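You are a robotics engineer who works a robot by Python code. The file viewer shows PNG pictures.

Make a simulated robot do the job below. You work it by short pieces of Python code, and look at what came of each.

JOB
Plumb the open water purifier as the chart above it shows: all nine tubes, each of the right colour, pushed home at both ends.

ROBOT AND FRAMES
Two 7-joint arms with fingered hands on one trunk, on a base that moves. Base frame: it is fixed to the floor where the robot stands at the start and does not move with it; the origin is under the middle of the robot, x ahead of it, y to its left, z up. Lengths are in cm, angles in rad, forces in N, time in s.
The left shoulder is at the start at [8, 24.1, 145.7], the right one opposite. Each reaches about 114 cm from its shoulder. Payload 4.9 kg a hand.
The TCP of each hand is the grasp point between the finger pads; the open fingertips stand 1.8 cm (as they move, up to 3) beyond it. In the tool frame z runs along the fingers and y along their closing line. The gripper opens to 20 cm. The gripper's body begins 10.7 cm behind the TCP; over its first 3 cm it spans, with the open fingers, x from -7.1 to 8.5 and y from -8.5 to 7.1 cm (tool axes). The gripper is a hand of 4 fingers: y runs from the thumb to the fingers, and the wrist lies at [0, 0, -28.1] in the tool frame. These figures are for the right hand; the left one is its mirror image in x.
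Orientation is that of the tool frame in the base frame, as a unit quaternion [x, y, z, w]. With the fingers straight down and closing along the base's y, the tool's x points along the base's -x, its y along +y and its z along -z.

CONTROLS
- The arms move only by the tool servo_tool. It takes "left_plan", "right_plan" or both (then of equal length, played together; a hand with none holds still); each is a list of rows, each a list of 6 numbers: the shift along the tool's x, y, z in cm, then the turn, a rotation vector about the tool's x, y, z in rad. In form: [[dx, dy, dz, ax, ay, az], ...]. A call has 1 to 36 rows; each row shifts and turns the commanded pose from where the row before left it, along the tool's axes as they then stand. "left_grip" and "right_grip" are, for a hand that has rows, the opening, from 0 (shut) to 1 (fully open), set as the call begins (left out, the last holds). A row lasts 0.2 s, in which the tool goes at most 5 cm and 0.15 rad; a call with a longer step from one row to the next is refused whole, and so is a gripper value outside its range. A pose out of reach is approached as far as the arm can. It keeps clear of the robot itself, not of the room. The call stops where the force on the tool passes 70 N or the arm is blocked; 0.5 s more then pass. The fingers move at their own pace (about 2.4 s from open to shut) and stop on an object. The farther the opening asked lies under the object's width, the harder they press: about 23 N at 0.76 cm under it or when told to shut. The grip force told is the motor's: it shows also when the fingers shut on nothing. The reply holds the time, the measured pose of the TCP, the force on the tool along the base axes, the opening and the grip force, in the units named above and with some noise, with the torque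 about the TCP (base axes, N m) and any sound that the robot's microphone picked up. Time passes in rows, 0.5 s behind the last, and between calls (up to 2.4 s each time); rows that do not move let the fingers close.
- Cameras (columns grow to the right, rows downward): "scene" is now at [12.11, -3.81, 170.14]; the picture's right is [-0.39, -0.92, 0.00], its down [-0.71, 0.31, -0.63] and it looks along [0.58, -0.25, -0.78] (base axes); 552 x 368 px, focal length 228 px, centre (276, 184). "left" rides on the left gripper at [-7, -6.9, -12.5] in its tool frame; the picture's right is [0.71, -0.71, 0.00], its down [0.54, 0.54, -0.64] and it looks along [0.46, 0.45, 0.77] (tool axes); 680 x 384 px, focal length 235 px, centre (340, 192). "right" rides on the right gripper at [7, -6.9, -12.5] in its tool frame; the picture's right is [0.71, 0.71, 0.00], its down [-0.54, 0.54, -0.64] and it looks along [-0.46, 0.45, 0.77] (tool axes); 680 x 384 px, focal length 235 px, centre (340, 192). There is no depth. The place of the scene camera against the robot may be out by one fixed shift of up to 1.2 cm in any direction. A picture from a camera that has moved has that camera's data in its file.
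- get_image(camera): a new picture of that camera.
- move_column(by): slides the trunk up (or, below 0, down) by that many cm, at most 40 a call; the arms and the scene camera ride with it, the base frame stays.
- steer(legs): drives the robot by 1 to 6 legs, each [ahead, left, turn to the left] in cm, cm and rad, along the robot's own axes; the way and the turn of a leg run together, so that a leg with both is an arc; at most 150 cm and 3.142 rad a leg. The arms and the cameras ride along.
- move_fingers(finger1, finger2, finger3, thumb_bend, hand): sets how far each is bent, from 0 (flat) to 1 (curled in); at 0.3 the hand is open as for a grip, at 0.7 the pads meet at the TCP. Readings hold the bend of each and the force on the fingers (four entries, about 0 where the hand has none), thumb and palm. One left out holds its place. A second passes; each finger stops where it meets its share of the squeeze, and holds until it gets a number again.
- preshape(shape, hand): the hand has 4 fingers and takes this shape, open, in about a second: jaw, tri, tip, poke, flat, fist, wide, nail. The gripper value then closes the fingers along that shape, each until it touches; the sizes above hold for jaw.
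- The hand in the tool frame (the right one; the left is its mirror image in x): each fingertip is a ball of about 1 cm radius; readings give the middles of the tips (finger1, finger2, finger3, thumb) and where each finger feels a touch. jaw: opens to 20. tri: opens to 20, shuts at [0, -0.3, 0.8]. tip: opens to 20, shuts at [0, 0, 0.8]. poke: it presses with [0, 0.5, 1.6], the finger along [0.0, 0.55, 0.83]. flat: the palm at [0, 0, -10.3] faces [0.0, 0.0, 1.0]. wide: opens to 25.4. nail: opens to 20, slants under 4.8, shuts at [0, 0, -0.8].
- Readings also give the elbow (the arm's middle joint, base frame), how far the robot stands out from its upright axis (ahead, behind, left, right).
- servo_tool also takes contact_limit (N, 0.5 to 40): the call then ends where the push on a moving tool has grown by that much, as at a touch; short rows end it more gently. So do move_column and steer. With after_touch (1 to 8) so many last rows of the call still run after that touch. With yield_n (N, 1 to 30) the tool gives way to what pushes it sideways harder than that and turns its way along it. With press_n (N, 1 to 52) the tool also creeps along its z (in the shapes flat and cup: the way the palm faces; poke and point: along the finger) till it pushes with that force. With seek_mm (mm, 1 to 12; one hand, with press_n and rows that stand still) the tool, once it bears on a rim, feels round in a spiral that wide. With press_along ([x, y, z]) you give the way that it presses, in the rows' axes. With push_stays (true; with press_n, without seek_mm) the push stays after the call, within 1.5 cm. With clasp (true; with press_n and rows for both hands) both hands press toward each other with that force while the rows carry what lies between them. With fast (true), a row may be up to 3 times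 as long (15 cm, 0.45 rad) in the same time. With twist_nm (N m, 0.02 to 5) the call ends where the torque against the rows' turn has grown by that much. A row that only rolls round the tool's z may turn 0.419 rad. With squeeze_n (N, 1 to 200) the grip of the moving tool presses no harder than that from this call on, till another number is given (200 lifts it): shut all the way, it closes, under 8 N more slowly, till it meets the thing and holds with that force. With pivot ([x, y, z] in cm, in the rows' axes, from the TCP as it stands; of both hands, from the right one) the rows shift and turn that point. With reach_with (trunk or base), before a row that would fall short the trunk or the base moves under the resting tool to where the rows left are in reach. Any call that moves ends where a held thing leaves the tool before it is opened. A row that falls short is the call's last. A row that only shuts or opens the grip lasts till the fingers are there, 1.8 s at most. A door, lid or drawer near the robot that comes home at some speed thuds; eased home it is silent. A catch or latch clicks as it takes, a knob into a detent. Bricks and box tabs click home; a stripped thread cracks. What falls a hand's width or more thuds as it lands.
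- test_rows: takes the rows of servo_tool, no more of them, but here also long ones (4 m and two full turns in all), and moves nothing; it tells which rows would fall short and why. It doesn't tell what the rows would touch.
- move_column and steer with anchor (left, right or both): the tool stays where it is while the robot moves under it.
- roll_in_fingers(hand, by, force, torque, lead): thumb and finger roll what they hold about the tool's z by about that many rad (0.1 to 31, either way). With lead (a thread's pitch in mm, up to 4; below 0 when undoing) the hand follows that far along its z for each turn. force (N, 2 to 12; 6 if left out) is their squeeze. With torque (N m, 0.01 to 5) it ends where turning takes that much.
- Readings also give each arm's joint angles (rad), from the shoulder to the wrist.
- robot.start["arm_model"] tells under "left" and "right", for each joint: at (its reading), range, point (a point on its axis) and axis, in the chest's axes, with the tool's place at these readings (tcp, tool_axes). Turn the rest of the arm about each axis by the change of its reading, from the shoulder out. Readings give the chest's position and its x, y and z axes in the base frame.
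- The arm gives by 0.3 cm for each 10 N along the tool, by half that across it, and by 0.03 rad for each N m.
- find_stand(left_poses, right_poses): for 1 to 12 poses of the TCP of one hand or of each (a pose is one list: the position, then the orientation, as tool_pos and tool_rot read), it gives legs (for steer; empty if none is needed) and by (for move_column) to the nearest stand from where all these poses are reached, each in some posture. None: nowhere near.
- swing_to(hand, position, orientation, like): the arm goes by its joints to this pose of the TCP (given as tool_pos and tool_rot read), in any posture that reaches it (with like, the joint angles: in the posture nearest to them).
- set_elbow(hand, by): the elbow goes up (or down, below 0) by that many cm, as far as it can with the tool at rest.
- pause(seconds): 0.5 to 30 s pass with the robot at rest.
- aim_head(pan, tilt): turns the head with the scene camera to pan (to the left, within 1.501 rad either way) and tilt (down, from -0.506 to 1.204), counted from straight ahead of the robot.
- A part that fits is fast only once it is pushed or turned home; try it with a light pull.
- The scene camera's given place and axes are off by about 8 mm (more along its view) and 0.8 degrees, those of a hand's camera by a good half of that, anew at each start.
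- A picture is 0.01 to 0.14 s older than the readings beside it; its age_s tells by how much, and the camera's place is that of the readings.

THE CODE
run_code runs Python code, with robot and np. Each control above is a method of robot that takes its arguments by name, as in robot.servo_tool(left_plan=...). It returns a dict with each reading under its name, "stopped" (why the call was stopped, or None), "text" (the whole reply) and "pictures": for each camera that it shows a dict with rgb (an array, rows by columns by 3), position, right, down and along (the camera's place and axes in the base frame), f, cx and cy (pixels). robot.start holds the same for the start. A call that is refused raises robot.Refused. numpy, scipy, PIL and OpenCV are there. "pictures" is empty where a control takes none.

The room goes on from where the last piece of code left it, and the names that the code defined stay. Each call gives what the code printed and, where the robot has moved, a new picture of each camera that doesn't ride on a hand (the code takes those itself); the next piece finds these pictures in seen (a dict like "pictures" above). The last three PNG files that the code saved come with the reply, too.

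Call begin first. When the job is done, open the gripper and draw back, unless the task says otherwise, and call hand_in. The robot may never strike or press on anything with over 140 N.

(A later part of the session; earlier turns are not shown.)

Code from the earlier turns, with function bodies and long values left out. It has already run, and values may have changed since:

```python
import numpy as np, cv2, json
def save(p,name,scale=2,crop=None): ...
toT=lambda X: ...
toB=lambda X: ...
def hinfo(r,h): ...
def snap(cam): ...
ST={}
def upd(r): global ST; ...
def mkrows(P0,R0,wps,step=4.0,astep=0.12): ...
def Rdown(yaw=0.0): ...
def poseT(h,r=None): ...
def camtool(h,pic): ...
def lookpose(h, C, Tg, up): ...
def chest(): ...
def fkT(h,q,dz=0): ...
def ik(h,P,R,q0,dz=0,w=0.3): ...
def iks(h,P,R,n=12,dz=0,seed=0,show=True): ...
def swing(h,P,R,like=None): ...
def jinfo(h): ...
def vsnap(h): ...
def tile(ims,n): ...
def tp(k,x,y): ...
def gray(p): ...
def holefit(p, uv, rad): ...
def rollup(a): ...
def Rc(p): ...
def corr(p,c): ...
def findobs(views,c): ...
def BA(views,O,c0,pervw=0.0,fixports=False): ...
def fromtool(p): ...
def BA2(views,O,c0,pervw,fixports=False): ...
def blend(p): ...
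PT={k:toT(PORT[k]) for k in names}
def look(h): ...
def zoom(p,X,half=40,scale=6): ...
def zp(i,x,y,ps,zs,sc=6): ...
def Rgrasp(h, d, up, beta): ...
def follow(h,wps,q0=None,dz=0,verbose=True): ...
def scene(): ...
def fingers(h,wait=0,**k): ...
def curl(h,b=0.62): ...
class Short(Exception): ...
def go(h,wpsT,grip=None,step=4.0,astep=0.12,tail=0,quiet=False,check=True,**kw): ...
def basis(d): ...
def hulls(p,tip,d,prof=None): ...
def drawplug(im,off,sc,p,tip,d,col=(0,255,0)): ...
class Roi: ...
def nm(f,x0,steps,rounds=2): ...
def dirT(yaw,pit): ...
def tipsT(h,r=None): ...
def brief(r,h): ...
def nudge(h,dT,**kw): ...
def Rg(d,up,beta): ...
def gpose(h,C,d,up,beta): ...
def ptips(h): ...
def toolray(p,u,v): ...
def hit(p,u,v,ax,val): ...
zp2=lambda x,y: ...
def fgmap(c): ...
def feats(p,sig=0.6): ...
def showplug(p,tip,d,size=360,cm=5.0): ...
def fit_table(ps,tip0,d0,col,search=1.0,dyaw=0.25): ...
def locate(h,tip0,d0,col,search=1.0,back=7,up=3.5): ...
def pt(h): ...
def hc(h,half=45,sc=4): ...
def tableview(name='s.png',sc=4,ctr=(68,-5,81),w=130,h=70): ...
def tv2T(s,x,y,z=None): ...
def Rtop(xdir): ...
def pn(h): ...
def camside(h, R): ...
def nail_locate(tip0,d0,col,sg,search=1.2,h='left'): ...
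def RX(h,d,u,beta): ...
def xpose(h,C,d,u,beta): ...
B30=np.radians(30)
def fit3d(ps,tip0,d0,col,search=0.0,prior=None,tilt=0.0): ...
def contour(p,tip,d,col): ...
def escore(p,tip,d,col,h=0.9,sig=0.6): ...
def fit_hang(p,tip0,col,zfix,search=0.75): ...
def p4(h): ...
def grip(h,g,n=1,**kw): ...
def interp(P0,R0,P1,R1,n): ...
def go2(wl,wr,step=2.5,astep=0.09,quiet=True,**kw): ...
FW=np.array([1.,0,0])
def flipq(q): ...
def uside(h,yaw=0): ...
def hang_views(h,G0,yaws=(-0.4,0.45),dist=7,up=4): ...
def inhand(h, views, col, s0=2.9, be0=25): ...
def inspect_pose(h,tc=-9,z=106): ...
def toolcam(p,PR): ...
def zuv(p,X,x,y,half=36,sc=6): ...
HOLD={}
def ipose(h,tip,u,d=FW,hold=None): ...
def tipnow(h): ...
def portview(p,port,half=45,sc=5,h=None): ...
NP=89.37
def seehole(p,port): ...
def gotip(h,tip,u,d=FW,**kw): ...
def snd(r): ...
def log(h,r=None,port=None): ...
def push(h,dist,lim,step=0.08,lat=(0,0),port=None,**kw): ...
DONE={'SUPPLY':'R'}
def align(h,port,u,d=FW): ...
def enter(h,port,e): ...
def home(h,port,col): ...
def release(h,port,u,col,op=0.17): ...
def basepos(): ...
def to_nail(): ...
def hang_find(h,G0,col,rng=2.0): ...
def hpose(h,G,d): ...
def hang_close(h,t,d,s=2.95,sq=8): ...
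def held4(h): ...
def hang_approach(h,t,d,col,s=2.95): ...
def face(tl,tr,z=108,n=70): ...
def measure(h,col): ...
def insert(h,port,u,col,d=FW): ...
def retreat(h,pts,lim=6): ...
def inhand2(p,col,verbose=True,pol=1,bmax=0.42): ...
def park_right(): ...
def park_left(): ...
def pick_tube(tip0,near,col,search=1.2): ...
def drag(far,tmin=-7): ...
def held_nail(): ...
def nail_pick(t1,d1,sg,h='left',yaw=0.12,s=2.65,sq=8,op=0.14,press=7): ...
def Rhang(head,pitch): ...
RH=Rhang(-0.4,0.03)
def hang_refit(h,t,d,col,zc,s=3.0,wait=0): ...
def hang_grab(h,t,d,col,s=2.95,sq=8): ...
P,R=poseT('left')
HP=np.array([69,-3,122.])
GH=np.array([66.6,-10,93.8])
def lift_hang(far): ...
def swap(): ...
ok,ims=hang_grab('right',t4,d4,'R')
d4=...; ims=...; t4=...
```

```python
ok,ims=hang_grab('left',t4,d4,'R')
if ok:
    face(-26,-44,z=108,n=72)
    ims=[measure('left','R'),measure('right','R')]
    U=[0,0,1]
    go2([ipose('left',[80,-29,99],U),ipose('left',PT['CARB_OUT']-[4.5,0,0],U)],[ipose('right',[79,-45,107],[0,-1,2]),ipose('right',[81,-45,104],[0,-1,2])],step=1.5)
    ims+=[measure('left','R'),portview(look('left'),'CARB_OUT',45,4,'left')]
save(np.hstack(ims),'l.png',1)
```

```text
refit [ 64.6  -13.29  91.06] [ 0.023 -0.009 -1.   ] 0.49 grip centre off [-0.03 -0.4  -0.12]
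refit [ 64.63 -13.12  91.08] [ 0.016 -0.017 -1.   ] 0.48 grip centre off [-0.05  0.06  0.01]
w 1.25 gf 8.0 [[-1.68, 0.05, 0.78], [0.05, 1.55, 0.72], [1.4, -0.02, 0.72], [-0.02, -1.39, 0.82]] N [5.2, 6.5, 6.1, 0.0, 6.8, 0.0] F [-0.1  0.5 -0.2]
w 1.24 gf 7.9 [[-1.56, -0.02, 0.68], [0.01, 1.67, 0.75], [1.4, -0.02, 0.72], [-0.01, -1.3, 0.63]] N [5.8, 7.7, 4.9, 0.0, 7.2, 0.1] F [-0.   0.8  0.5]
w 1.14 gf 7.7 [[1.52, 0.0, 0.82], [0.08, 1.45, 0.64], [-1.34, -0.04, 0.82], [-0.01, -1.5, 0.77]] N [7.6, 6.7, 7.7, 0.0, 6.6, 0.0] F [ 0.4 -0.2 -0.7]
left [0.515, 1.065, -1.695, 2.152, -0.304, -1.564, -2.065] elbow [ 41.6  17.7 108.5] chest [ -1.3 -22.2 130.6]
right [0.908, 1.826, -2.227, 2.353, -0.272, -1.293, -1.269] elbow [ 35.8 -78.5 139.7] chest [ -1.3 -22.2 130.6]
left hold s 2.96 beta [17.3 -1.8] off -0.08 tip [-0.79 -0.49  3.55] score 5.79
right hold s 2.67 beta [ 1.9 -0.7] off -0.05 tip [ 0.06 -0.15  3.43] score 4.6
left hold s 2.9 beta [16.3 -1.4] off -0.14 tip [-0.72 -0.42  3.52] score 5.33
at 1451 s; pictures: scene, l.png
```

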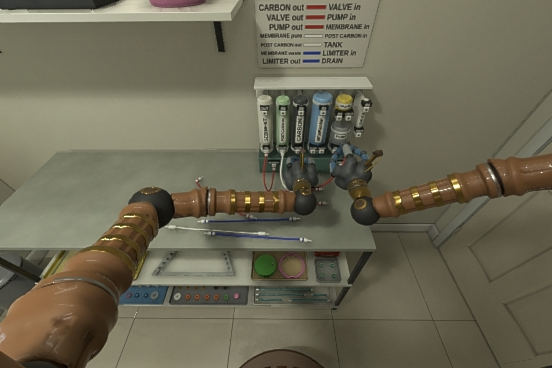

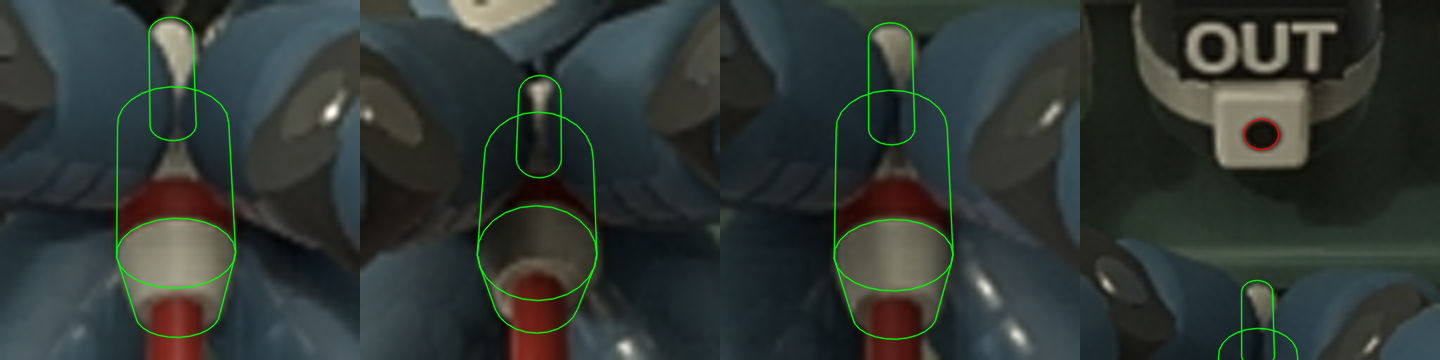

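```python
save(np.hstack(insert('left','CARB_OUT',U,'R')),'l.png',1)
```

```text
CARB_OUT hole off [ 0.   -0.    0.15] 92 0.39 hole-tip [ 1.52 -0.08 -0.08] F [ 0.4 -0.2  0.1]
depth 0.79 lat [-0.16  0.07] F [-2.5 -0.   0.1] N [7.1, 7.5, 6.8, 0.0, 7.2, 0.0] tipsz [0.68 0.75 0.6  0.71] []
depth 1.08 lat [-0.13  0.2 ] F [-3.5  1.6  2.4] N [15.0, 12.9, 12.6, 0.0, 12.8, 0.0] tipsz [0.68 0.75 0.6  0.71] []
depth 1.14 lat [-0.08 -0.  ] F [-5.5  1.2  1.9] N [15.3, 13.3, 12.8, 0.0, 13.1, 0.1] tipsz [0.68 0.75 0.61 0.71] []
depth 1.18 lat [-0.1   0.12] F [-9.9  1.4  1.8] N [15.7, 13.9, 13.3, 0.0, 13.9, 0.0] tipsz [0.68 0.75 0.61 0.65] []
depth 1.41 lat [-0.21  0.1 ] F [-11.6   1.4   2.7] N [16.4, 14.5, 13.4, 0.0, 14.0, 0.1] tipsz [0.68 0.75 0.61 0.65] []
depth 1.45 lat [-0.08  0.08] F [-12.6   2.1   2.2] N [17.4, 14.7, 13.4, 0.0, 16.4, 0.1] tipsz [0.67 0.75 0.61 0.65] []
depth 1.48 lat [-0.11  0.11] F [-19.1   2.9   2.8] N [21.5, 15.9, 13.8, 0.1, 19.9, 0.0] tipsz [0.67 0.66 0.61 0.65] []
depth 1.62 lat [-0.14  0.13] F [-24.    4.3   2. ] N [24.6, 16.4, 14.2, 0.0, 21.1, 0.1] tipsz [0.64 0.7  0.61 0.58] []
NO SNAP
NOT DONE, depth 0.7937277584866536
at 1472 s; pictures: scene, l.png
```

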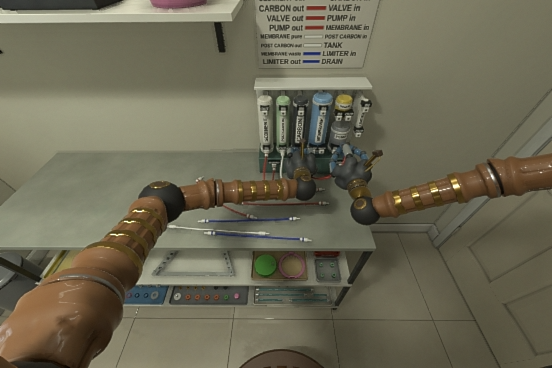

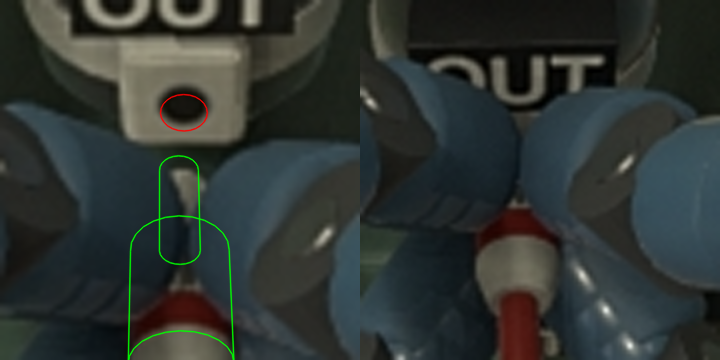

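```python
def unload(h,port):
    for i in range(3):
        F_=toT(ST[h+'_wrist_force'])[0]
        if abs(F_)<2.5: break
        nudge(h,[F_*0.045,0,0],step=0.15)
    log(h,port=port)
def regrip(h,port,u,col,s=3.25,beta=5):
    unload(h,port);grip(h,0.15,squeeze_n=8)
    a=look(h)
    t_,d_,sc,im=fit3d([a],PT[port]+[1.25,0,0],FW,col,prior=lambda t,dd:5*np.sum((t-PT[port])[1:]**2)+20*(1-dd[0]));print('seen depth',(t_-PT[port]).round(2),round(sc,2))
    cd=np.array([1 if h=='right' else -1,-1,0])/2**.5;dd=np.array([0,0,1.])+np.tan(np.radians(beta))*cd;dd/=np.linalg.norm(dd)
    HOLD[h]=(np.array([0,0,0.75])+s*dd,dd)
    gotip(h,np.array([t_[0],*PT[port][1:]]),u,step=0.3,astep=0.03)
    grip(h,0,n=3,squeeze_n=8);p4(h);return [im[0],hc(h)]
ims=regrip('left','CARB_OUT',U,'R')
if held4('left') and home('left','CARB_OUT','R'): ims.append(release('left','CARB_OUT',U,'R'))
save(np.hstack(ims),'l.png',1)
```

```text
depth 1.59 lat [-0.15  0.18] F [-0.3  0.5  1.9] N [16.0, 12.4, 12.8, 0.0, 15.1, 0.1] tipsz [0.67 0.72 0.61 0.7 ] []
seen depth [ 1.48 -0.03 -0.  ] 0.59
w 0.79 gf 5.7 [[-1.39, -0.04, 0.77], [0.01, 1.54, 0.74], [1.43, 0.04, 0.76], [0.02, -1.43, 0.83]] N [5.7, 6.0, 6.0, 0.1, 6.7, 0.0] F [ 0.4 -0.2  1.4]
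depth 1.62 lat [-0.02  0.01] F [-4.6  0.7  0.8] N [14.6, 15.4, 14.5, 0.0, 16.2, 0.0] tipsz [0.87 0.85 0.8  0.74] []
depth 1.7 lat [-0.01  0.04] F [-9.4  0.2  3.2] N [15.5, 15.7, 14.8, 0.1, 17.2, 0.0] tipsz [0.87 0.85 0.8  0.74] []
depth 1.66 lat [-0.09 -0.02] F [-11.6   1.2   3.4] N [16.6, 16.2, 15.0, 0.1, 17.4, 0.0] tipsz [0.87 0.85 0.8  0.74] []
depth 1.89 lat [-0.11  0.05] F [-14.    1.4   4.5] N [17.1, 16.7, 15.1, 0.1, 17.7, 0.1] tipsz [0.87 0.85 0.8  0.74] ['heard: snap']
depth 1.9 lat [-0.11  0.06] F [-16.3   1.8   5.2] N [18.0, 17.2, 15.2, 0.1, 17.9, 0.0] tipsz [0.78 0.85 0.8  0.74] []
depth 1.83 lat [-0.08  0.07] F [ 1.3 -0.3  3.2] N [14.9, 14.3, 14.5, 0.0, 16.1, 0.1] tipsz [0.74 0.85 0.8  0.74] []
depth 1.96 lat [-0.07  0.04] F [ 6.7 -1.   2.4] N [13.9, 13.6, 14.0, 0.0, 15.6, 0.0] tipsz [0.74 0.85 0.8  0.74] []
PULL 6.7 ok True
seen depth [ 1.75 -0.03  0.01] 0.38
at 1500 s; pictures: scene, l.png
```

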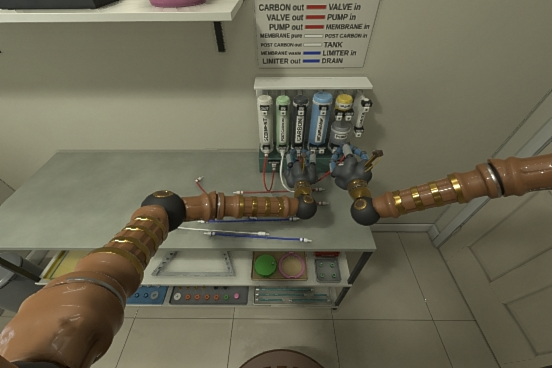

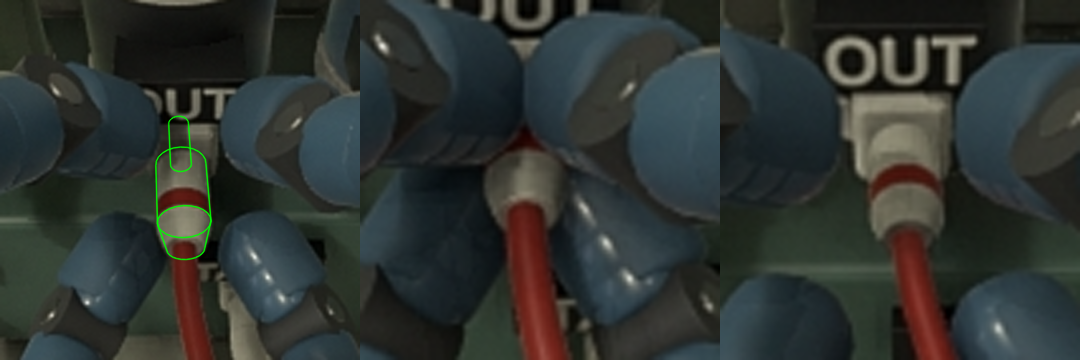

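```python
def home(h,port,col):
    grip(h,0,n=2,squeeze_n=15);snapd=False
    for i in range(9):
        r=push(h,0.25,16,step=0.0625,port=port)
        if 'snap' in r['text']: snapd=True;break
        if toT(r[h+'_wrist_force'])[0]<-17: break
    if not snapd: print('NO SNAP');return False
    r=push(h,0.1,8,step=0.05,port=port);d0=tipnow(h)[0][0]
    F_=toT(r[h+'_wrist_force'])[0]
    r=push(h,-(abs(min(F_,0))+3)*0.048,30,step=0.08,port=port)
    for i in range(3):
        if toT(r[h+'_wrist_force'])[0]>4: break
        r=push(h,-0.15,30,step=0.075,port=port)
    F_=toT(r[h+'_wrist_force'])[0];ok=F_>3 and d0-tipnow(h)[0][0]<0.3
    nudge(h,[F_*0.05,0,0]);print('PULL',F_.round(1),'ok',ok)
    if ok: DONE[port]=col
    return ok
def insert(h,port,u,col,d=FW):
    e,im=align(h,port,u,d);ims=[im]
    dep=enter(h,port,e)
    if 0.3<dep<0.6:
        F_=toT(ST[h+'_wrist_force']);push(h,0.4,6,lat=np.clip(F_[1:]*0.03,-0.08,0.08),port=port);dep=tipnow(h)[0][0]-NP
    ok=False
    if dep>0.6:
        ok=home(h,port,col)
        if not ok and tipnow(h)[0][0]-NP>1.2:
            ims+=regrip(h,port,u,col)[:1];ok=held4(h) and home(h,port,col)
    if ok: ims.append(release(h,port,u,col))
    else: print('NOT DONE, depth',tipnow(h)[0][0]-NP);ims.append(zoom(snap(h),(338,160),45,4)[0])
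    return ims
retreat('left',[(-3.5,2,2.5),(-8,7,8),(-10,30,16)])
go('right',[ipose('right',PT['V_IN']-[5,0,0],U)],step=1.2,quiet=True);jinfo('right')
ims=[measure('right','R')]
save(np.hstack(ims+[portview(look('right'),'V_IN',45,4,'right')]),'r.png',1)
```

```text
right [0.731, 1.799, -2.246, 2.096, -0.26, -1.388, -1.653] elbow [ 41.4 -73.4 138. ] chest [ -1.5 -21.9 130.7]
right hold s 2.74 beta [ 2.6 -0.8] off 0.07 tip [ 0.16 -0.11  3.54] score 4.38
at 1512 s; pictures: scene, r.png
```

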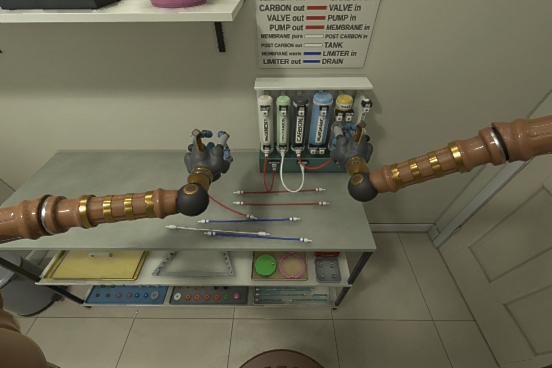

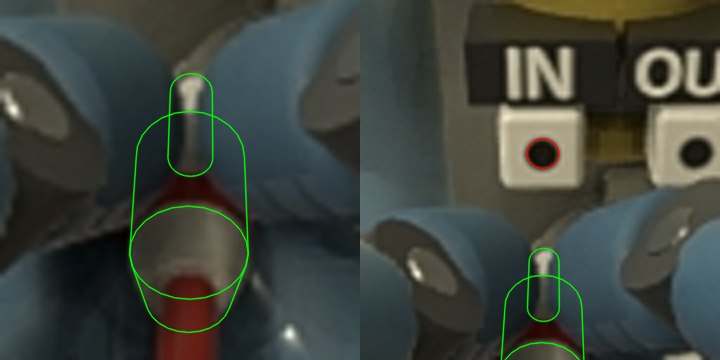

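```python
save(np.hstack(insert('right','V_IN',U,'R')),'r.png',1)
```

```text
V_IN hole off [ 0.   -0.11 -0.03] 102 0.39 hole-tip [ 1.45 -0.15  0.1 ] F [ 0.4  0.1 -0.4]
depth 0.74 lat [-0.14 -0.07] F [-3.7  0.9  0.4] N [6.6, 7.0, 8.8, 0.0, 7.2, 0.0] tipsz [0.8  0.76 0.83 0.74] []
depth 0.84 lat [-0.08  0.01] F [-2.2  0.6 -0.5] N [14.0, 13.3, 16.0, 0.1, 13.8, 0.0] tipsz [0.8  0.76 0.66 0.71] []
depth 1.0 lat [-0.03 -0.06] F [-4.9  1.  -0.1] N [14.1, 12.9, 16.1, 0.0, 13.5, 0.0] tipsz [0.8  0.64 0.66 0.71] []
depth 1.23 lat [-0.09 -0.1 ] F [-7.5 -0.   0.8] N [15.3, 13.0, 15.9, 0.0, 14.3, 0.0] tipsz [0.8  0.64 0.72 0.71] []
depth 1.31 lat [-0.11 -0.03] F [-9.8  0.   1.5] N [17.0, 14.1, 16.8, 0.0, 14.6, 0.2] tipsz [0.8  0.64 0.72 0.71] []
depth 1.73 lat [-0.1  -0.09] F [-8.2 -0.1  1.2] N [16.9, 13.4, 16.7, 0.0, 14.0, 0.1] tipsz [0.8  0.64 0.72 0.71] ['heard: snap']
depth 1.77 lat [-0.1  -0.07] F [-10.1   0.5   0.3] N [17.7, 13.6, 17.1, 0.1, 14.2, 0.1] tipsz [0.8  0.64 0.72 0.71] []
depth 1.71 lat [-0.12 -0.08] F [ 4.4  0.5 -0.5] N [15.4, 12.3, 16.4, 0.1, 12.5, 0.1] tipsz [0.8  0.64 0.72 0.71] []
PULL 4.4 ok True
seen depth [1.77 0.05 0.02] 0.34
at 1535 s; pictures: scene, r.png
```

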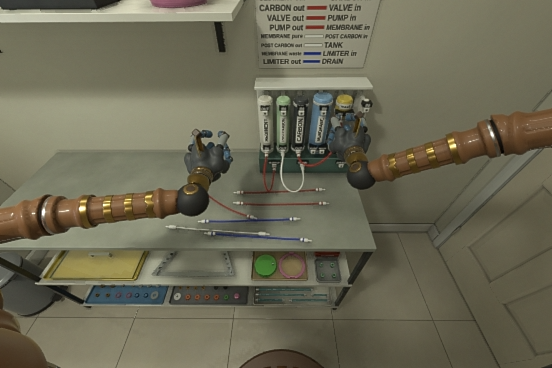

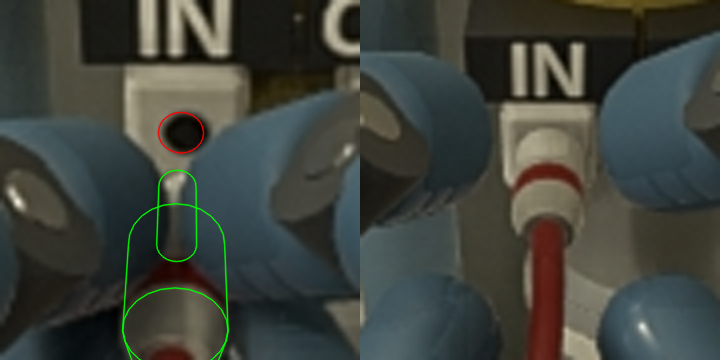

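```python
retreat('right',[(-3,-1,4),(-8,-4,9),(-12,-14,10)])
park_right();park_left()
TV=tableview(ctr=(68,-10,88),w=120,h=80)
```

```text
at 1551 s; pictures: scene, s.png
```

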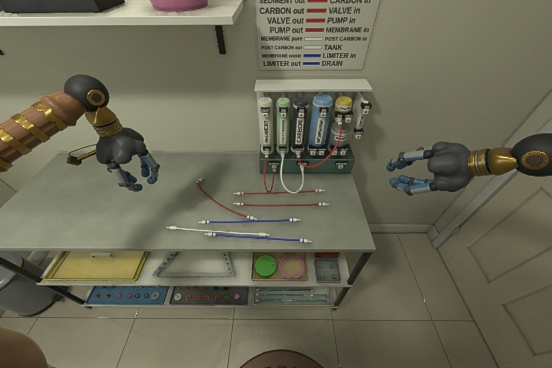

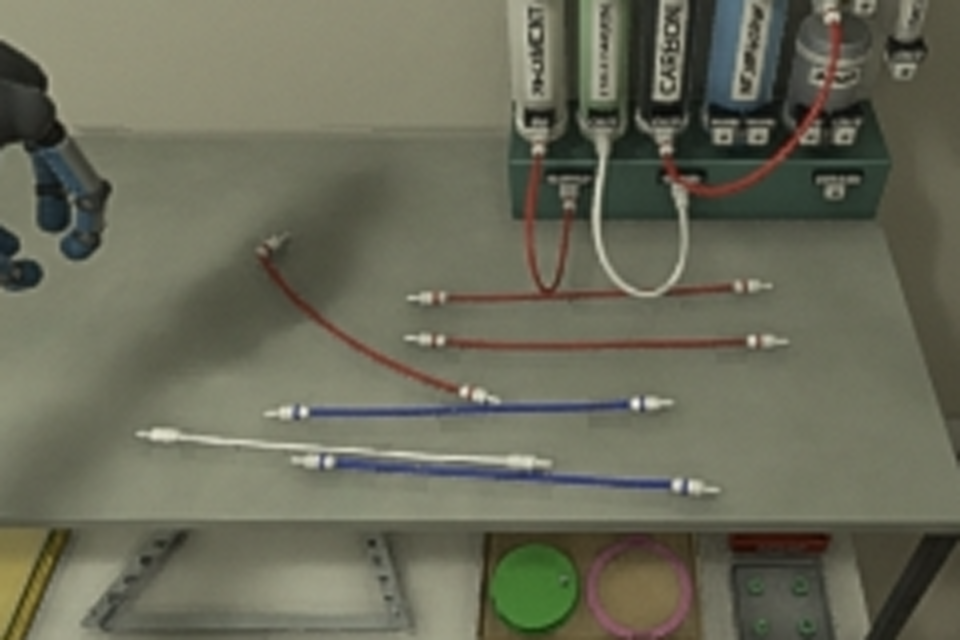

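```python
def cage_and_hang(tip0,near,far,col,yaw,tmin=-12):
    t1,d1,im0=pick_tube(tip0,near,col)
    ims=[im0]+nail_pick(t1,d1,1,yaw=yaw,op=0.12,s=6.2,sq=6,press=4)[2:]
    lift_hang(drag(far,tmin))
    t4,d4,ims2,ps=hang_find('right',np.array([66.2,-10.2,93.4]),col)
    return t4,d4,ims+ims2
tip0=tv2T(TV,135,434);far=tv2T(TV,552,464);print(tip0,far)
t4,d4,ims=cage_and_hang(tip0,tv2T(TV,180,437),far,'W',0.13,tmin=-8)
save(tile(ims+[zoom(scene(),toB([66,-6,104]),75,2.4)[0]],5),'l.png',0.9)
```

```text
[59.795 24.354 80.62 ] [ 56.371 -17.026  80.62 ]
plug [59.74 23.85 80.62] [0.078 0.997 0.   ] score 0.89
left t 1567.4 posT [59.38 17.56 80.21] F [-1.2 -0.7  0.2] ff [0.0, 0.0, 0.0, 0.1, 0.8, 0.1] STOP
   > stopped in row 12 (left hand): the force on the tool changed by as much as was asked; the commanded pose now lies on the row's line, as far along as the tool got
w 2.38 gf 0.1 f2 [ 0.03  2.03 -0.85] th [ 0.02 -2.19 -0.82] N [0.1, 2.2, 0.0, 0.0, 1.9, 0.1] F [0.2 0.6 5.3] z 80.16
w 0.0 gf 6.0 f2 [-0.02  0.97 -0.68] th [-0.01 -1.03 -0.76] N [3.6, 0.0, 6.3, 0.0, 0.0, 0.1] F [-0.2  0.6  9.7] z 80.36
w 0.0 gf 5.9 f2 [ 0.16  0.93 -0.62] th [-0.01 -1.03 -0.76] N [0.0, 0.1, 0.0, 0.0, 0.0, 0.0] F [ 0.4 -0.3  0.3] z 83.01
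w 0.0 gf 5.7 f2 [ 0.16  0.93 -0.62] th [-0.01 -1.03 -0.76] N [0.0, 0.0, 0.0, 0.1, 0.1, 0.0] F [-0.2 -0.4  0.1] z 84.63
left t 1583.2 posT [ 57.77   8.84 115.9 ] F [-0.8 -0.3 -0.1] ff [0.0, 0.0, 0.0, 0.0, 0.0, 0.1] 
   > left hand out of reach, approached as far as the arm can: row 25 (row 25: joint 1, 4 at its end (1 is at the shoulder); short by 1.0 cm and 0.017 rad)
left [1.841, 1.237, -1.822, 2.564, 0.227, -0.45, 0.949] elbow [ -1.6  43.5 114.8] chest [ -1.7 -22.1 130.3]
Traceback (most recent call last):
  File "code122", line 9, in <module>
    t4,d4,ims=cage_and_hang(tip0,tv2T(TV,180,437),far,'W',0.13,tmin=-8)
              ~~~~~~~~~~~~~^^^^^^^^^^^^^^^^^^^^^^^^^^^^^^^^^^^^^^^^^^^^
  File "code122", line 5, in cage_and_hang
    lift_hang(drag(far,tmin))
    ~~~~~~~~~^^^^^^^^^^^^^^^^
  File "code114", line 6, in lift_hang
    go('left',wp[1:] if P[2]>88 else wp,step=1.8,astep=0.08,quiet=True)
    ~~^^^^^^^^^^^^^^^^^^^^^^^^^^^^^^^^^^^^^^^^^^^^^^^^^^^^^^^^^^^^^^^^^
  File "code31", line 19, in go
    if check and (short or (r['stopped'] and not kw)): jinfo(h);raise Short(r['stopped'] or 'short')
                                                                ^^^^^^^^^^^^^^^^^^^^^^^^^^^^^^^^^^^^
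Short: short
at 1583 s; pictures: scene
```

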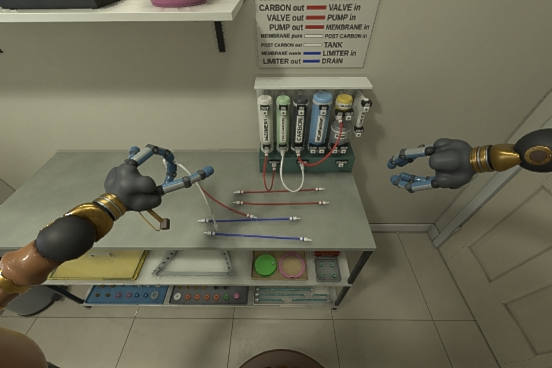

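```python
def lift_hang(far):
    P,R=poseT('left');far=np.array(far,float);v=far-P;v[2]=0;B_=np.array([P[0],P[1],83.])
    wp=[(B_+v*0.1+[0,0,10],Rhang(-0.1,1.0)),(B_+v*0.35+[0,0,24],Rhang(-0.3,0.3)),(B_+v*0.6+[0,0,38],RH)]
    for (p,_),nmin in zip(wp,(61,66,69)): p[0]=max(p[0],nmin)
    go('left',wp[1:] if P[2]>88 else wp,step=1.8,astep=0.08,quiet=True)
    go('left',(HP,RH),step=1.0,quiet=True);upd(robot.pause(seconds=2));pn('left')
go('left',[([67,7,122],RH),(HP,RH)],step=1.0,quiet=True);upd(robot.pause(seconds=2))
t4,d4,ims,ps=hang_find('right',np.array([66.2,-10.2,93.4]),'W')
save(tile(ims+[zoom(scene(),toB([66,-6,104]),75,2.4)[0]],3),'l.png',1)
```

```text
hanging [ 66.18 -10.07  90.1 ] [-0.007  0.038 -0.999] 0.62
at 1604 s; pictures: scene, l.png
```

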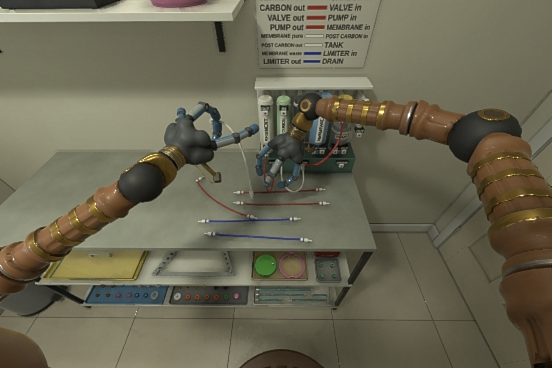

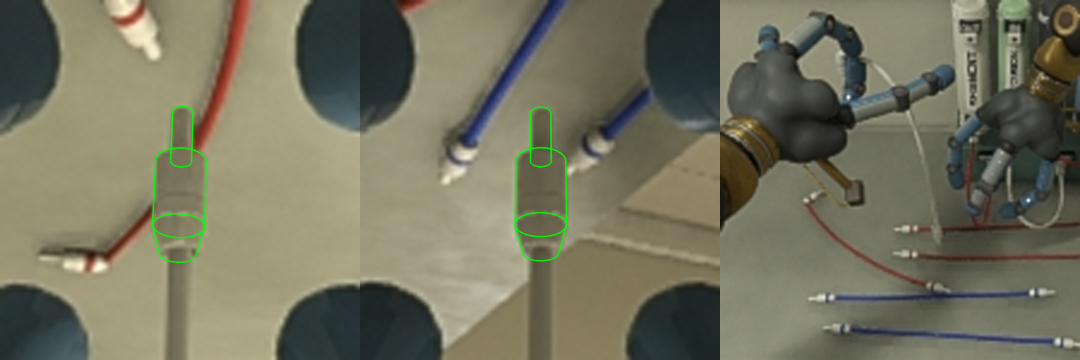

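```python
def both(t4,d4,col,tl,tr,z=108,n=69):
    ok,ims=hang_grab('right',t4,d4,col,s=3.05)
    if not ok: return False,ims
    swap()
    t,d,ims2,ps=hang_find('left',np.array([64,-13.5,94.4]),col)
    ok,ims3=hang_grab('left',t,d,col,s=3.05)
    if not ok: return False,ims2+ims3
    face(tl,tr,z=z,n=n)
    return True,[ims[1],ims3[1],measure('left',col),measure('right',col)]
ok,ims=both(t4,d4,'W',-24,-42)
save(np.hstack(ims),'l.png',1)
```

```text
refit [ 66.16 -10.02  90.09] [-0.003  0.033 -0.999] 0.88 grip centre off [-0.16 -0.12  0.01]
w 1.22 gf 8.1 [[1.49, -0.06, 0.84], [-0.03, 1.58, 0.71], [-1.39, -0.17, 0.73], [-0.01, -1.38, 0.7]] N [5.9, 6.6, 6.6, 0.0, 6.0, 0.0] F [-0.9 -0.1  0.2]
w 1.22 gf 7.8 [[1.49, -0.06, 0.84], [-0.03, 1.58, 0.71], [-1.39, -0.17, 0.73], [-0.01, -1.38, 0.7]] N [6.9, 6.5, 6.8, 0.1, 6.2, 0.1] F [-0.2 -0.1  0.4]
w 1.22 gf 8.2 [[1.49, -0.06, 0.84], [-0.03, 1.58, 0.71], [-1.39, -0.17, 0.73], [-0.01, -1.38, 0.7]] N [6.6, 6.6, 6.6, 0.0, 6.1, 0.1] F [-0.9  0.4  0. ]
hanging [ 64.68 -14.15  90.88] [-0.004 -0.014 -1.   ] 0.48
refit [ 64.76 -14.12  90.89] [ 0.004  0.008 -1.   ] 0.48 grip centre off [ 0.07  0.09 -0.04]
w 1.33 gf 8.4 [[-1.58, 0.0, 0.84], [0.06, 1.43, 0.75], [1.5, 0.0, 0.68], [-0.09, -1.46, 0.71]] N [6.0, 7.0, 6.1, 0.0, 6.4, 0.0] F [-0.4 -0.   0.7]
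w 1.16 gf 7.9 [[-1.38, 0.01, 0.82], [-0.06, 1.34, 0.79], [1.47, -0.02, 0.71], [0.04, -1.43, 0.78]] N [6.2, 6.3, 5.7, 0.0, 6.8, 0.0] F [0. 0. 0.]
w 1.22 gf 8.1 [[1.49, -0.06, 0.84], [-0.03, 1.58, 0.71], [-1.39, -0.17, 0.73], [-0.01, -1.38, 0.7]] N [6.4, 6.5, 6.6, 0.0, 5.9, 0.0] F [ 0.4  0.3 -1.1]
left [0.473, 1.412, -1.927, 2.246, -0.14, -1.698, -1.689] elbow [ 46.8  18.8 121.9] chest [ -1.4 -22.2 130.4]
right [0.867, 1.812, -2.239, 2.424, -0.258, -1.415, -1.286] elbow [ 37.1 -77.6 138.6] chest [ -1.4 -22.2 130.4]
left hold s 3.17 beta [25.2  1.4] off 0.13 tip [-0.79 -1.13  3.64] score 4.36
right hold s 2.84 beta [20.8  0.3] off 0.15 tip [ 0.84 -0.61  3.4 ] score 3.83
at 1659 s; pictures: scene, l.png
```

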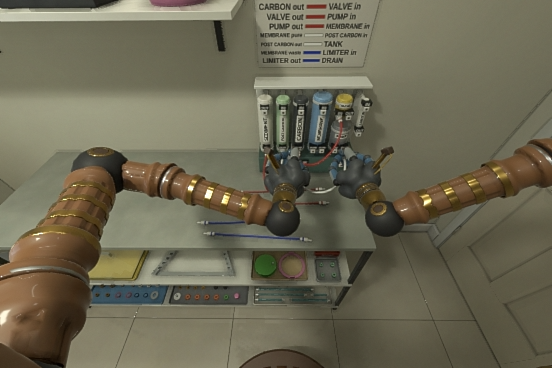

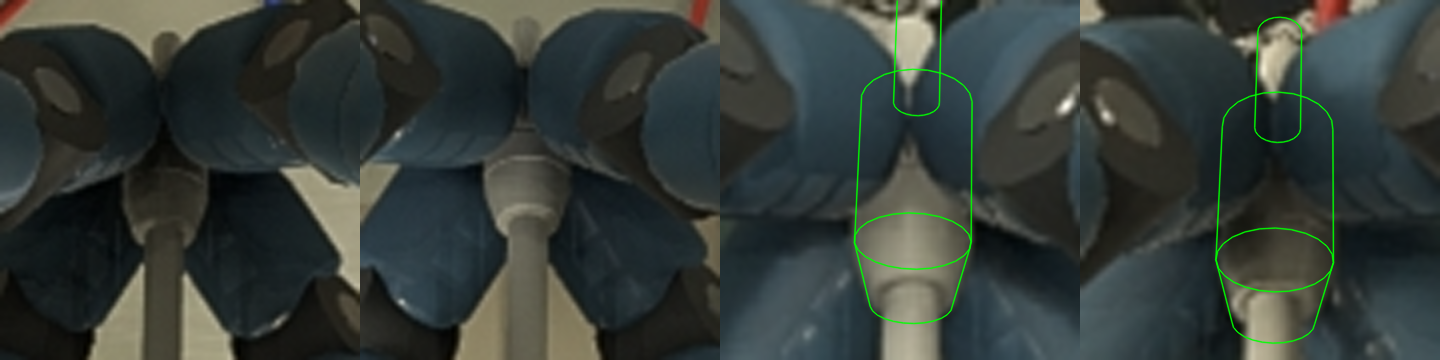

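```python
def defhold(h,beta=14,s=3.05):
    cd=np.array([1 if h=='right' else -1,-1,0])/2**.5;dd=np.array([0,0,1.])+np.tan(np.radians(beta))*cd;dd/=np.linalg.norm(dd)
    HOLD[h]=(np.array([0,0,0.77])+s*dd,dd)
def measure(h,col,shifts=((-0.8,0,1.0),(0,0.9,0.9),(0.8,-0.9,-1.9))):
    pics=[snap(h)['rgb']]
    for s in shifts[:-1]: nudge(h,s,step=1.5);pics.append(snap(h)['rgb'])
    if shifts: nudge(h,shifts[-1],step=1.5)
    p=look(h);pics=np.array(pics+[p['rgb']]);idx=pics.astype(int).sum(3).argmin(0)
    q={k:v for k,v in p.items() if not k.startswith('_ft')};q['rgb']=np.take_along_axis(pics,idx[None,...,None],0)[0]
    t,dd,im=inhand2(q,col);HOLD[h]=(t,dd);return im
defhold('left');defhold('right')
UR=np.array([0,-1,0.15]);ULf=[0,1,1.5]
wr=[ipose('right',[73,-45,100],[0,-1,0.8]),ipose('right',[74,-46,93],UR),ipose('right',[82,-44,92],UR)]
wl=[ipose('left',[72,-28,109],ULf),ipose('left',[72,-30,107],ULf),ipose('left',[75,-28,107],ULf)]
follow('right',wr);follow('left',wl)
go2(wl,wr,step=1.5,astep=0.08)
ims=[measure('right','W')]
a=look('right')
save(np.hstack(ims+[cv2.resize(a['rgb'][:300,140:540],(480,360)),zoom(scene(),toB([76,-36,100]),45,4)[0]]),'r.png',1)
```

```text
[ 69. -45. 100.] [ 1.24  1.31 -2.15  2.25 -0.57 -0.96 -1.25] 0.0 [ 23. -85. 117.]
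[ 70. -46.  93.] [ 1.45  0.97 -2.15  2.04 -0.96 -0.61 -0.71] 0.01 [ 14. -81. 103.]
[ 78. -44.  92.] [ 1.27  0.89 -1.97  1.84 -0.91 -0.54 -0.75] 0.0 [ 20. -77. 101.]
[ 68. -28. 109.] [ 0.47  1.19 -1.76  2.2  -0.21 -1.63 -1.82] 0.0 [ 45.  17. 113.]
[ 68. -30. 107.] [ 0.45  1.02 -1.69  2.15 -0.32 -1.58 -1.96] 0.0 [ 42.  15. 107.]
[ 71. -28. 107.] [ 0.5   0.97 -1.64  2.12 -0.32 -1.48 -2.02] 0.0 [ 40.  16. 105.]
right hold s 2.78 beta [15.1 -0.3] off 0.11 tip [ 0.59 -0.4   3.43] score 3.37
at 1667 s; pictures: scene, r.png
```

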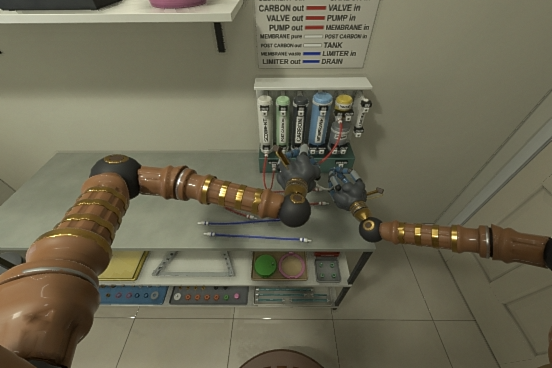

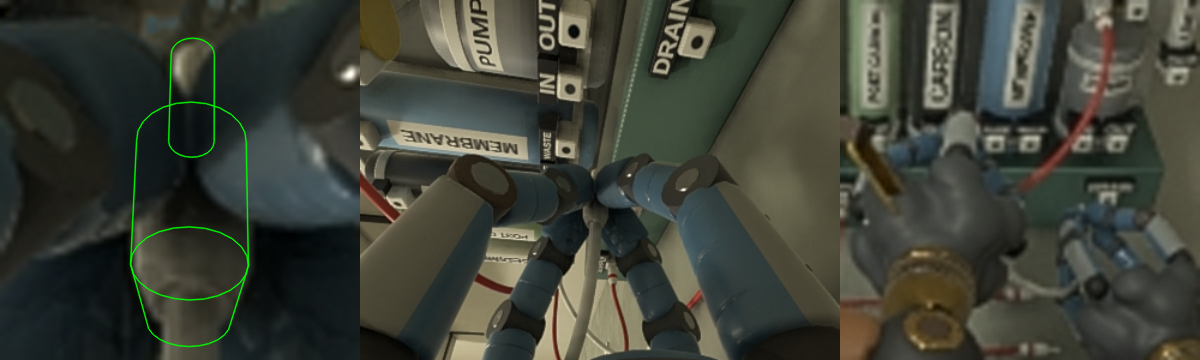

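```python
s=scene();save(s,'s.png',2)
a=look('right');b=look('left')
save(tile([a['rgb'],b['rgb']],1),'h.png',1.5)
print(tipnow('right'),tipnow('left'));p4('left');p4('right');jinfo('left');jinfo('right')
```

```text
(array([ 81.732, -44.152,  91.821]), array([ 1.   , -0.025,  0.008])) (array([ 74.832, -28.063, 107.123]), array([1.   , 0.004, 0.005]))
w 1.28 gf 7.6 [[-1.4, -0.01, 0.84], [0.0, 1.39, 0.64], [1.5, -0.01, 0.73], [0.05, -1.46, 0.76]] N [6.0, 6.7, 4.9, 0.0, 7.9, 0.0] F [ 0.1  0.5 -0.9]
w 1.26 gf 8.2 [[1.52, 0.02, 0.73], [0.08, 1.55, 0.72], [-1.46, -0.1, 0.75], [0.0, -1.48, 0.73]] N [5.9, 6.5, 6.3, 0.0, 6.4, 0.1] F [-0.   0.5  0.4]
left [0.426, 1.356, -1.876, 2.133, -0.148, -1.599, -1.613] elbow [ 47.2  16.5 120. ] chest [ -1.3 -22.1 130.7]
right [1.033, 1.255, -2.225, 1.855, -0.916, -0.916, -0.332] elbow [ 30.4 -80.  114.4] chest [ -1.3 -22.1 130.7]
at 1668 s; pictures: scene, s.png, h.png
```

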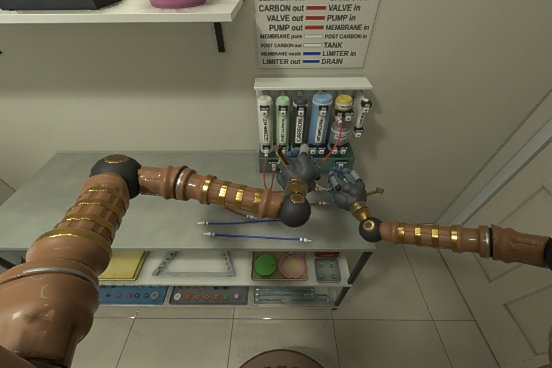

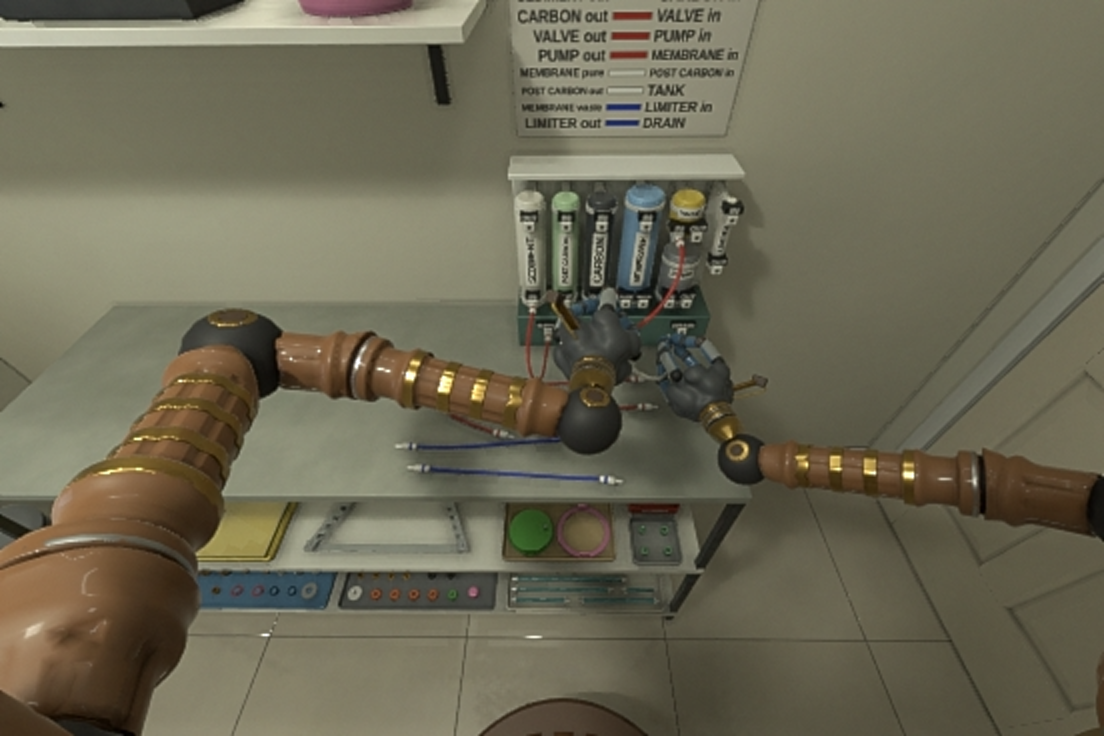

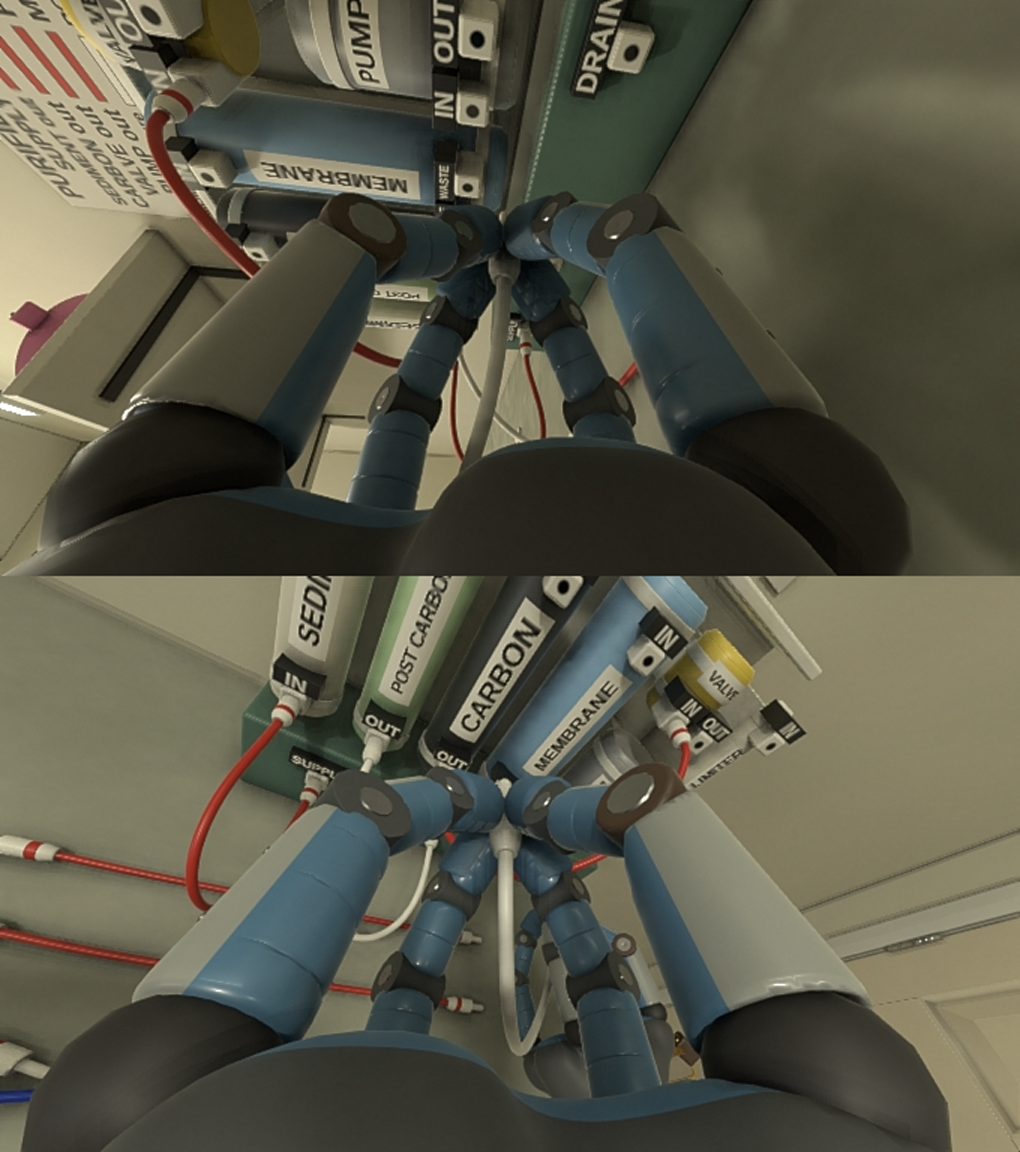

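```python
UR=[0,-1,0.15];ULf=[0,1,1.5]
go2([ipose('left',[75,-25,107],ULf),ipose('left',[75,-22,107.5],ULf)],[ipose('right',[83.5,-40,93],UR),ipose('right',PT['PURE']-[4.5,0,0],UR)],step=1.2)
p4('right');p4('left')
a=look('right');save(a,'h.png',1.5)
save(tile([portview(a,'PURE',45,5,'right'),hc('right',45,5)],2),'z.png',1)
```

```text
w 1.24 gf 8.4 [[1.52, 0.02, 0.73], [0.0, 1.6, 0.74], [-1.46, -0.1, 0.75], [-0.03, -1.3, 0.75]] N [5.9, 6.5, 6.9, 0.1, 6.1, 0.0] F [-0.2  0.1 -0.7]
w 1.28 gf 7.6 [[-1.4, -0.01, 0.84], [0.0, 1.39, 0.64], [1.5, -0.01, 0.73], [0.05, -1.46, 0.76]] N [6.1, 6.6, 4.9, 0.0, 7.8, 0.0] F [-0.2 -0.7 -0.1]
at 1670 s; pictures: scene, h.png, z.png
```

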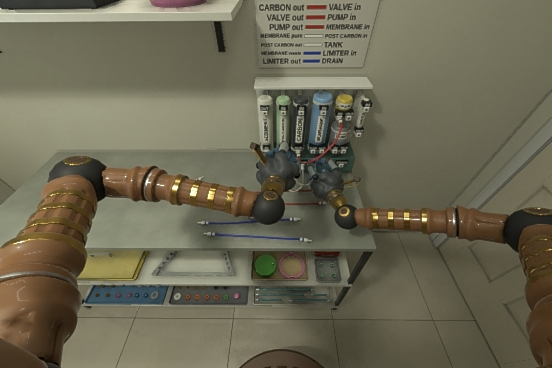

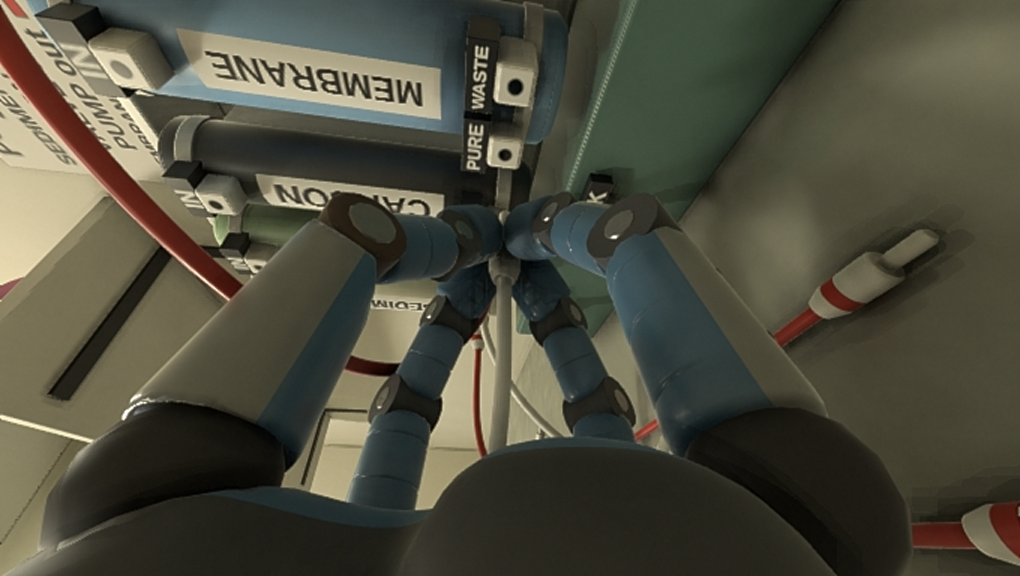

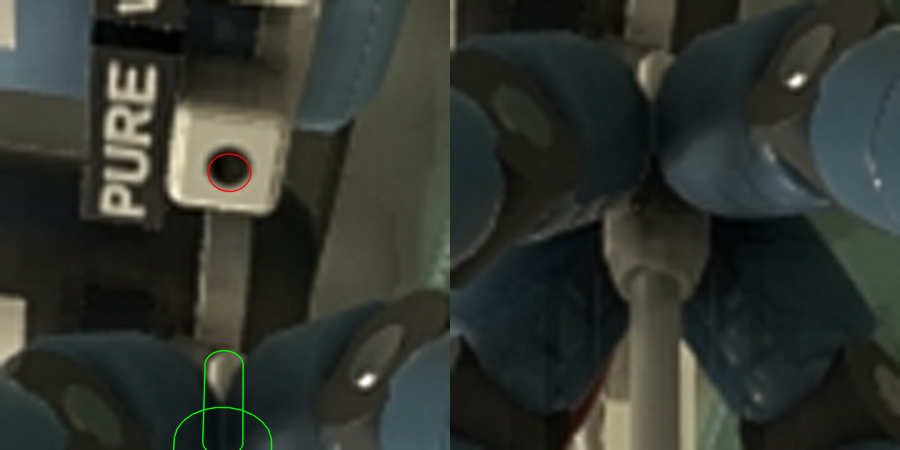

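```python
ims=insert('right','PURE',UR,'W')
save(tile([cv2.resize(i,(400,400)) for i in ims],len(ims)),'z.png',1)
save(look('right'),'h.png',1.5)
```

```text
PURE hole off [ 0.    0.01 -0.08] 103 0.4 hole-tip [ 1.46 -0.02  0.12] F [-0.1  0.1 -0.8]
depth 0.37 lat [-0.    0.05] F [-1.  -0.5  0.2] N [6.9, 6.8, 6.9, 0.0, 6.4, 0.1] tipsz [0.73 0.74 0.75 0.75] ['stopped in row 15 (right hand): the force on the tool changed by as mu']
depth 0.73 lat [-0.03  0.06] F [-2.9 -1.4 -0.6] N [7.3, 6.9, 7.1, 0.1, 7.3, 0.1] tipsz [0.73 0.74 0.75 0.75] []
depth 0.72 lat [-0. -0.] F [-5.3 -1.1 -1.5] N [13.6, 12.8, 12.8, 0.0, 12.2, 0.0] tipsz [0.72 0.68 0.72 0.75] []
depth 1.06 lat [ 0.03 -0.02] F [-8.5 -1.6 -1.2] N [14.4, 13.3, 13.0, 0.1, 12.7, 0.0] tipsz [0.72 0.68 0.7  0.75] []
depth 1.08 lat [0.03 0.04] F [-13.   -3.2  -0.2] N [15.1, 13.8, 13.5, 0.0, 13.6, 0.0] tipsz [0.73 0.68 0.7  0.75] []
depth 1.41 lat [-0.06 -0.03] F [-9.2 -2.4 -1.1] N [14.6, 13.6, 13.3, 0.0, 13.6, 0.0] tipsz [0.69 0.68 0.7  0.75] ['heard: snap']
depth 1.43 lat [-0.06 -0.06] F [-9.9 -2.7  0.3] N [14.5, 13.6, 13.2, 0.1, 15.5, 0.0] tipsz [0.69 0.68 0.7  0.75] []
depth 1.39 lat [-0.08 -0.05] F [ 0.6 -0.9 -0.6] N [13.4, 13.0, 12.7, 0.0, 12.4, 0.1] tipsz [0.69 0.74 0.67 0.75] []
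depth 1.39 lat [0.03 0.06] F [ 5.  -0.7 -2.2] N [12.4, 12.4, 12.1, 0.0, 11.5, 0.0] tipsz [0.74 0.74 0.67 0.75] []
PULL 5.0 ok True
Traceback (most recent call last):
  File "code130", line 1, in <module>
    ims=insert('right','PURE',UR,'W')
  File "code119", line 29, in insert
    if ok: ims.append(release(h,port,u,col))
                      ~~~~~~~^^^^^^^^^^^^^^
  File "code84", line 36, in release
    t_,d_,sc,im=fit3d([a],PT[port]+[1.55,0,0],FW,col,prior=lambda t,dd:5*np.sum((t-PT[port])[1:]**2)+20*(1-dd[0]));print('seen depth',(t_-PT[port]).round(2),round(sc,2))
                ~~~~~^^^^^^^^^^^^^^^^^^^^^^^^^^^^^^^^^^^^^^^^^^^^^^^^^^^^^^^^^^^^^^^^^^^^^^^^^^^^^^^^^^^^^^^^^^^^^
  File "code62", line 15, in fit3d
    res=[nm(f,nm(lambda x:f(x,1.8,1.2),c,[.15,.15,.15,.08,.08],1)[0],[.08,.08,.08,.04,.04],2) for c in cand]
              ~~^^^^^^^^^^^^^^^^^^^^^^^^^^^^^^^^^^^^^^^^^^^^^^^^^
TypeError: 'str' object is not callable
at 1690 s; pictures: scene
```

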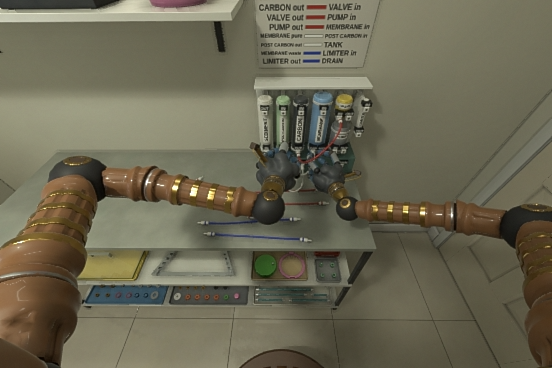

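```python
import linecache,re
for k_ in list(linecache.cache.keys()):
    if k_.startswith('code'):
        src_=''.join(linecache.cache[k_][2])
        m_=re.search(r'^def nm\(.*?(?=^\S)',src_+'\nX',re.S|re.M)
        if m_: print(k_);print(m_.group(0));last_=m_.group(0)
```

```text
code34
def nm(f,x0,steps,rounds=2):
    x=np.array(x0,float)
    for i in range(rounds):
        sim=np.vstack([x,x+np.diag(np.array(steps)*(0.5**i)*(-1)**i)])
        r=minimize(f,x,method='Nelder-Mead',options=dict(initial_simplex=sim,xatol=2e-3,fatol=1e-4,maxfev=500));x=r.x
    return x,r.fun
at 1690 s; pictures: none, as the robot has not moved
```

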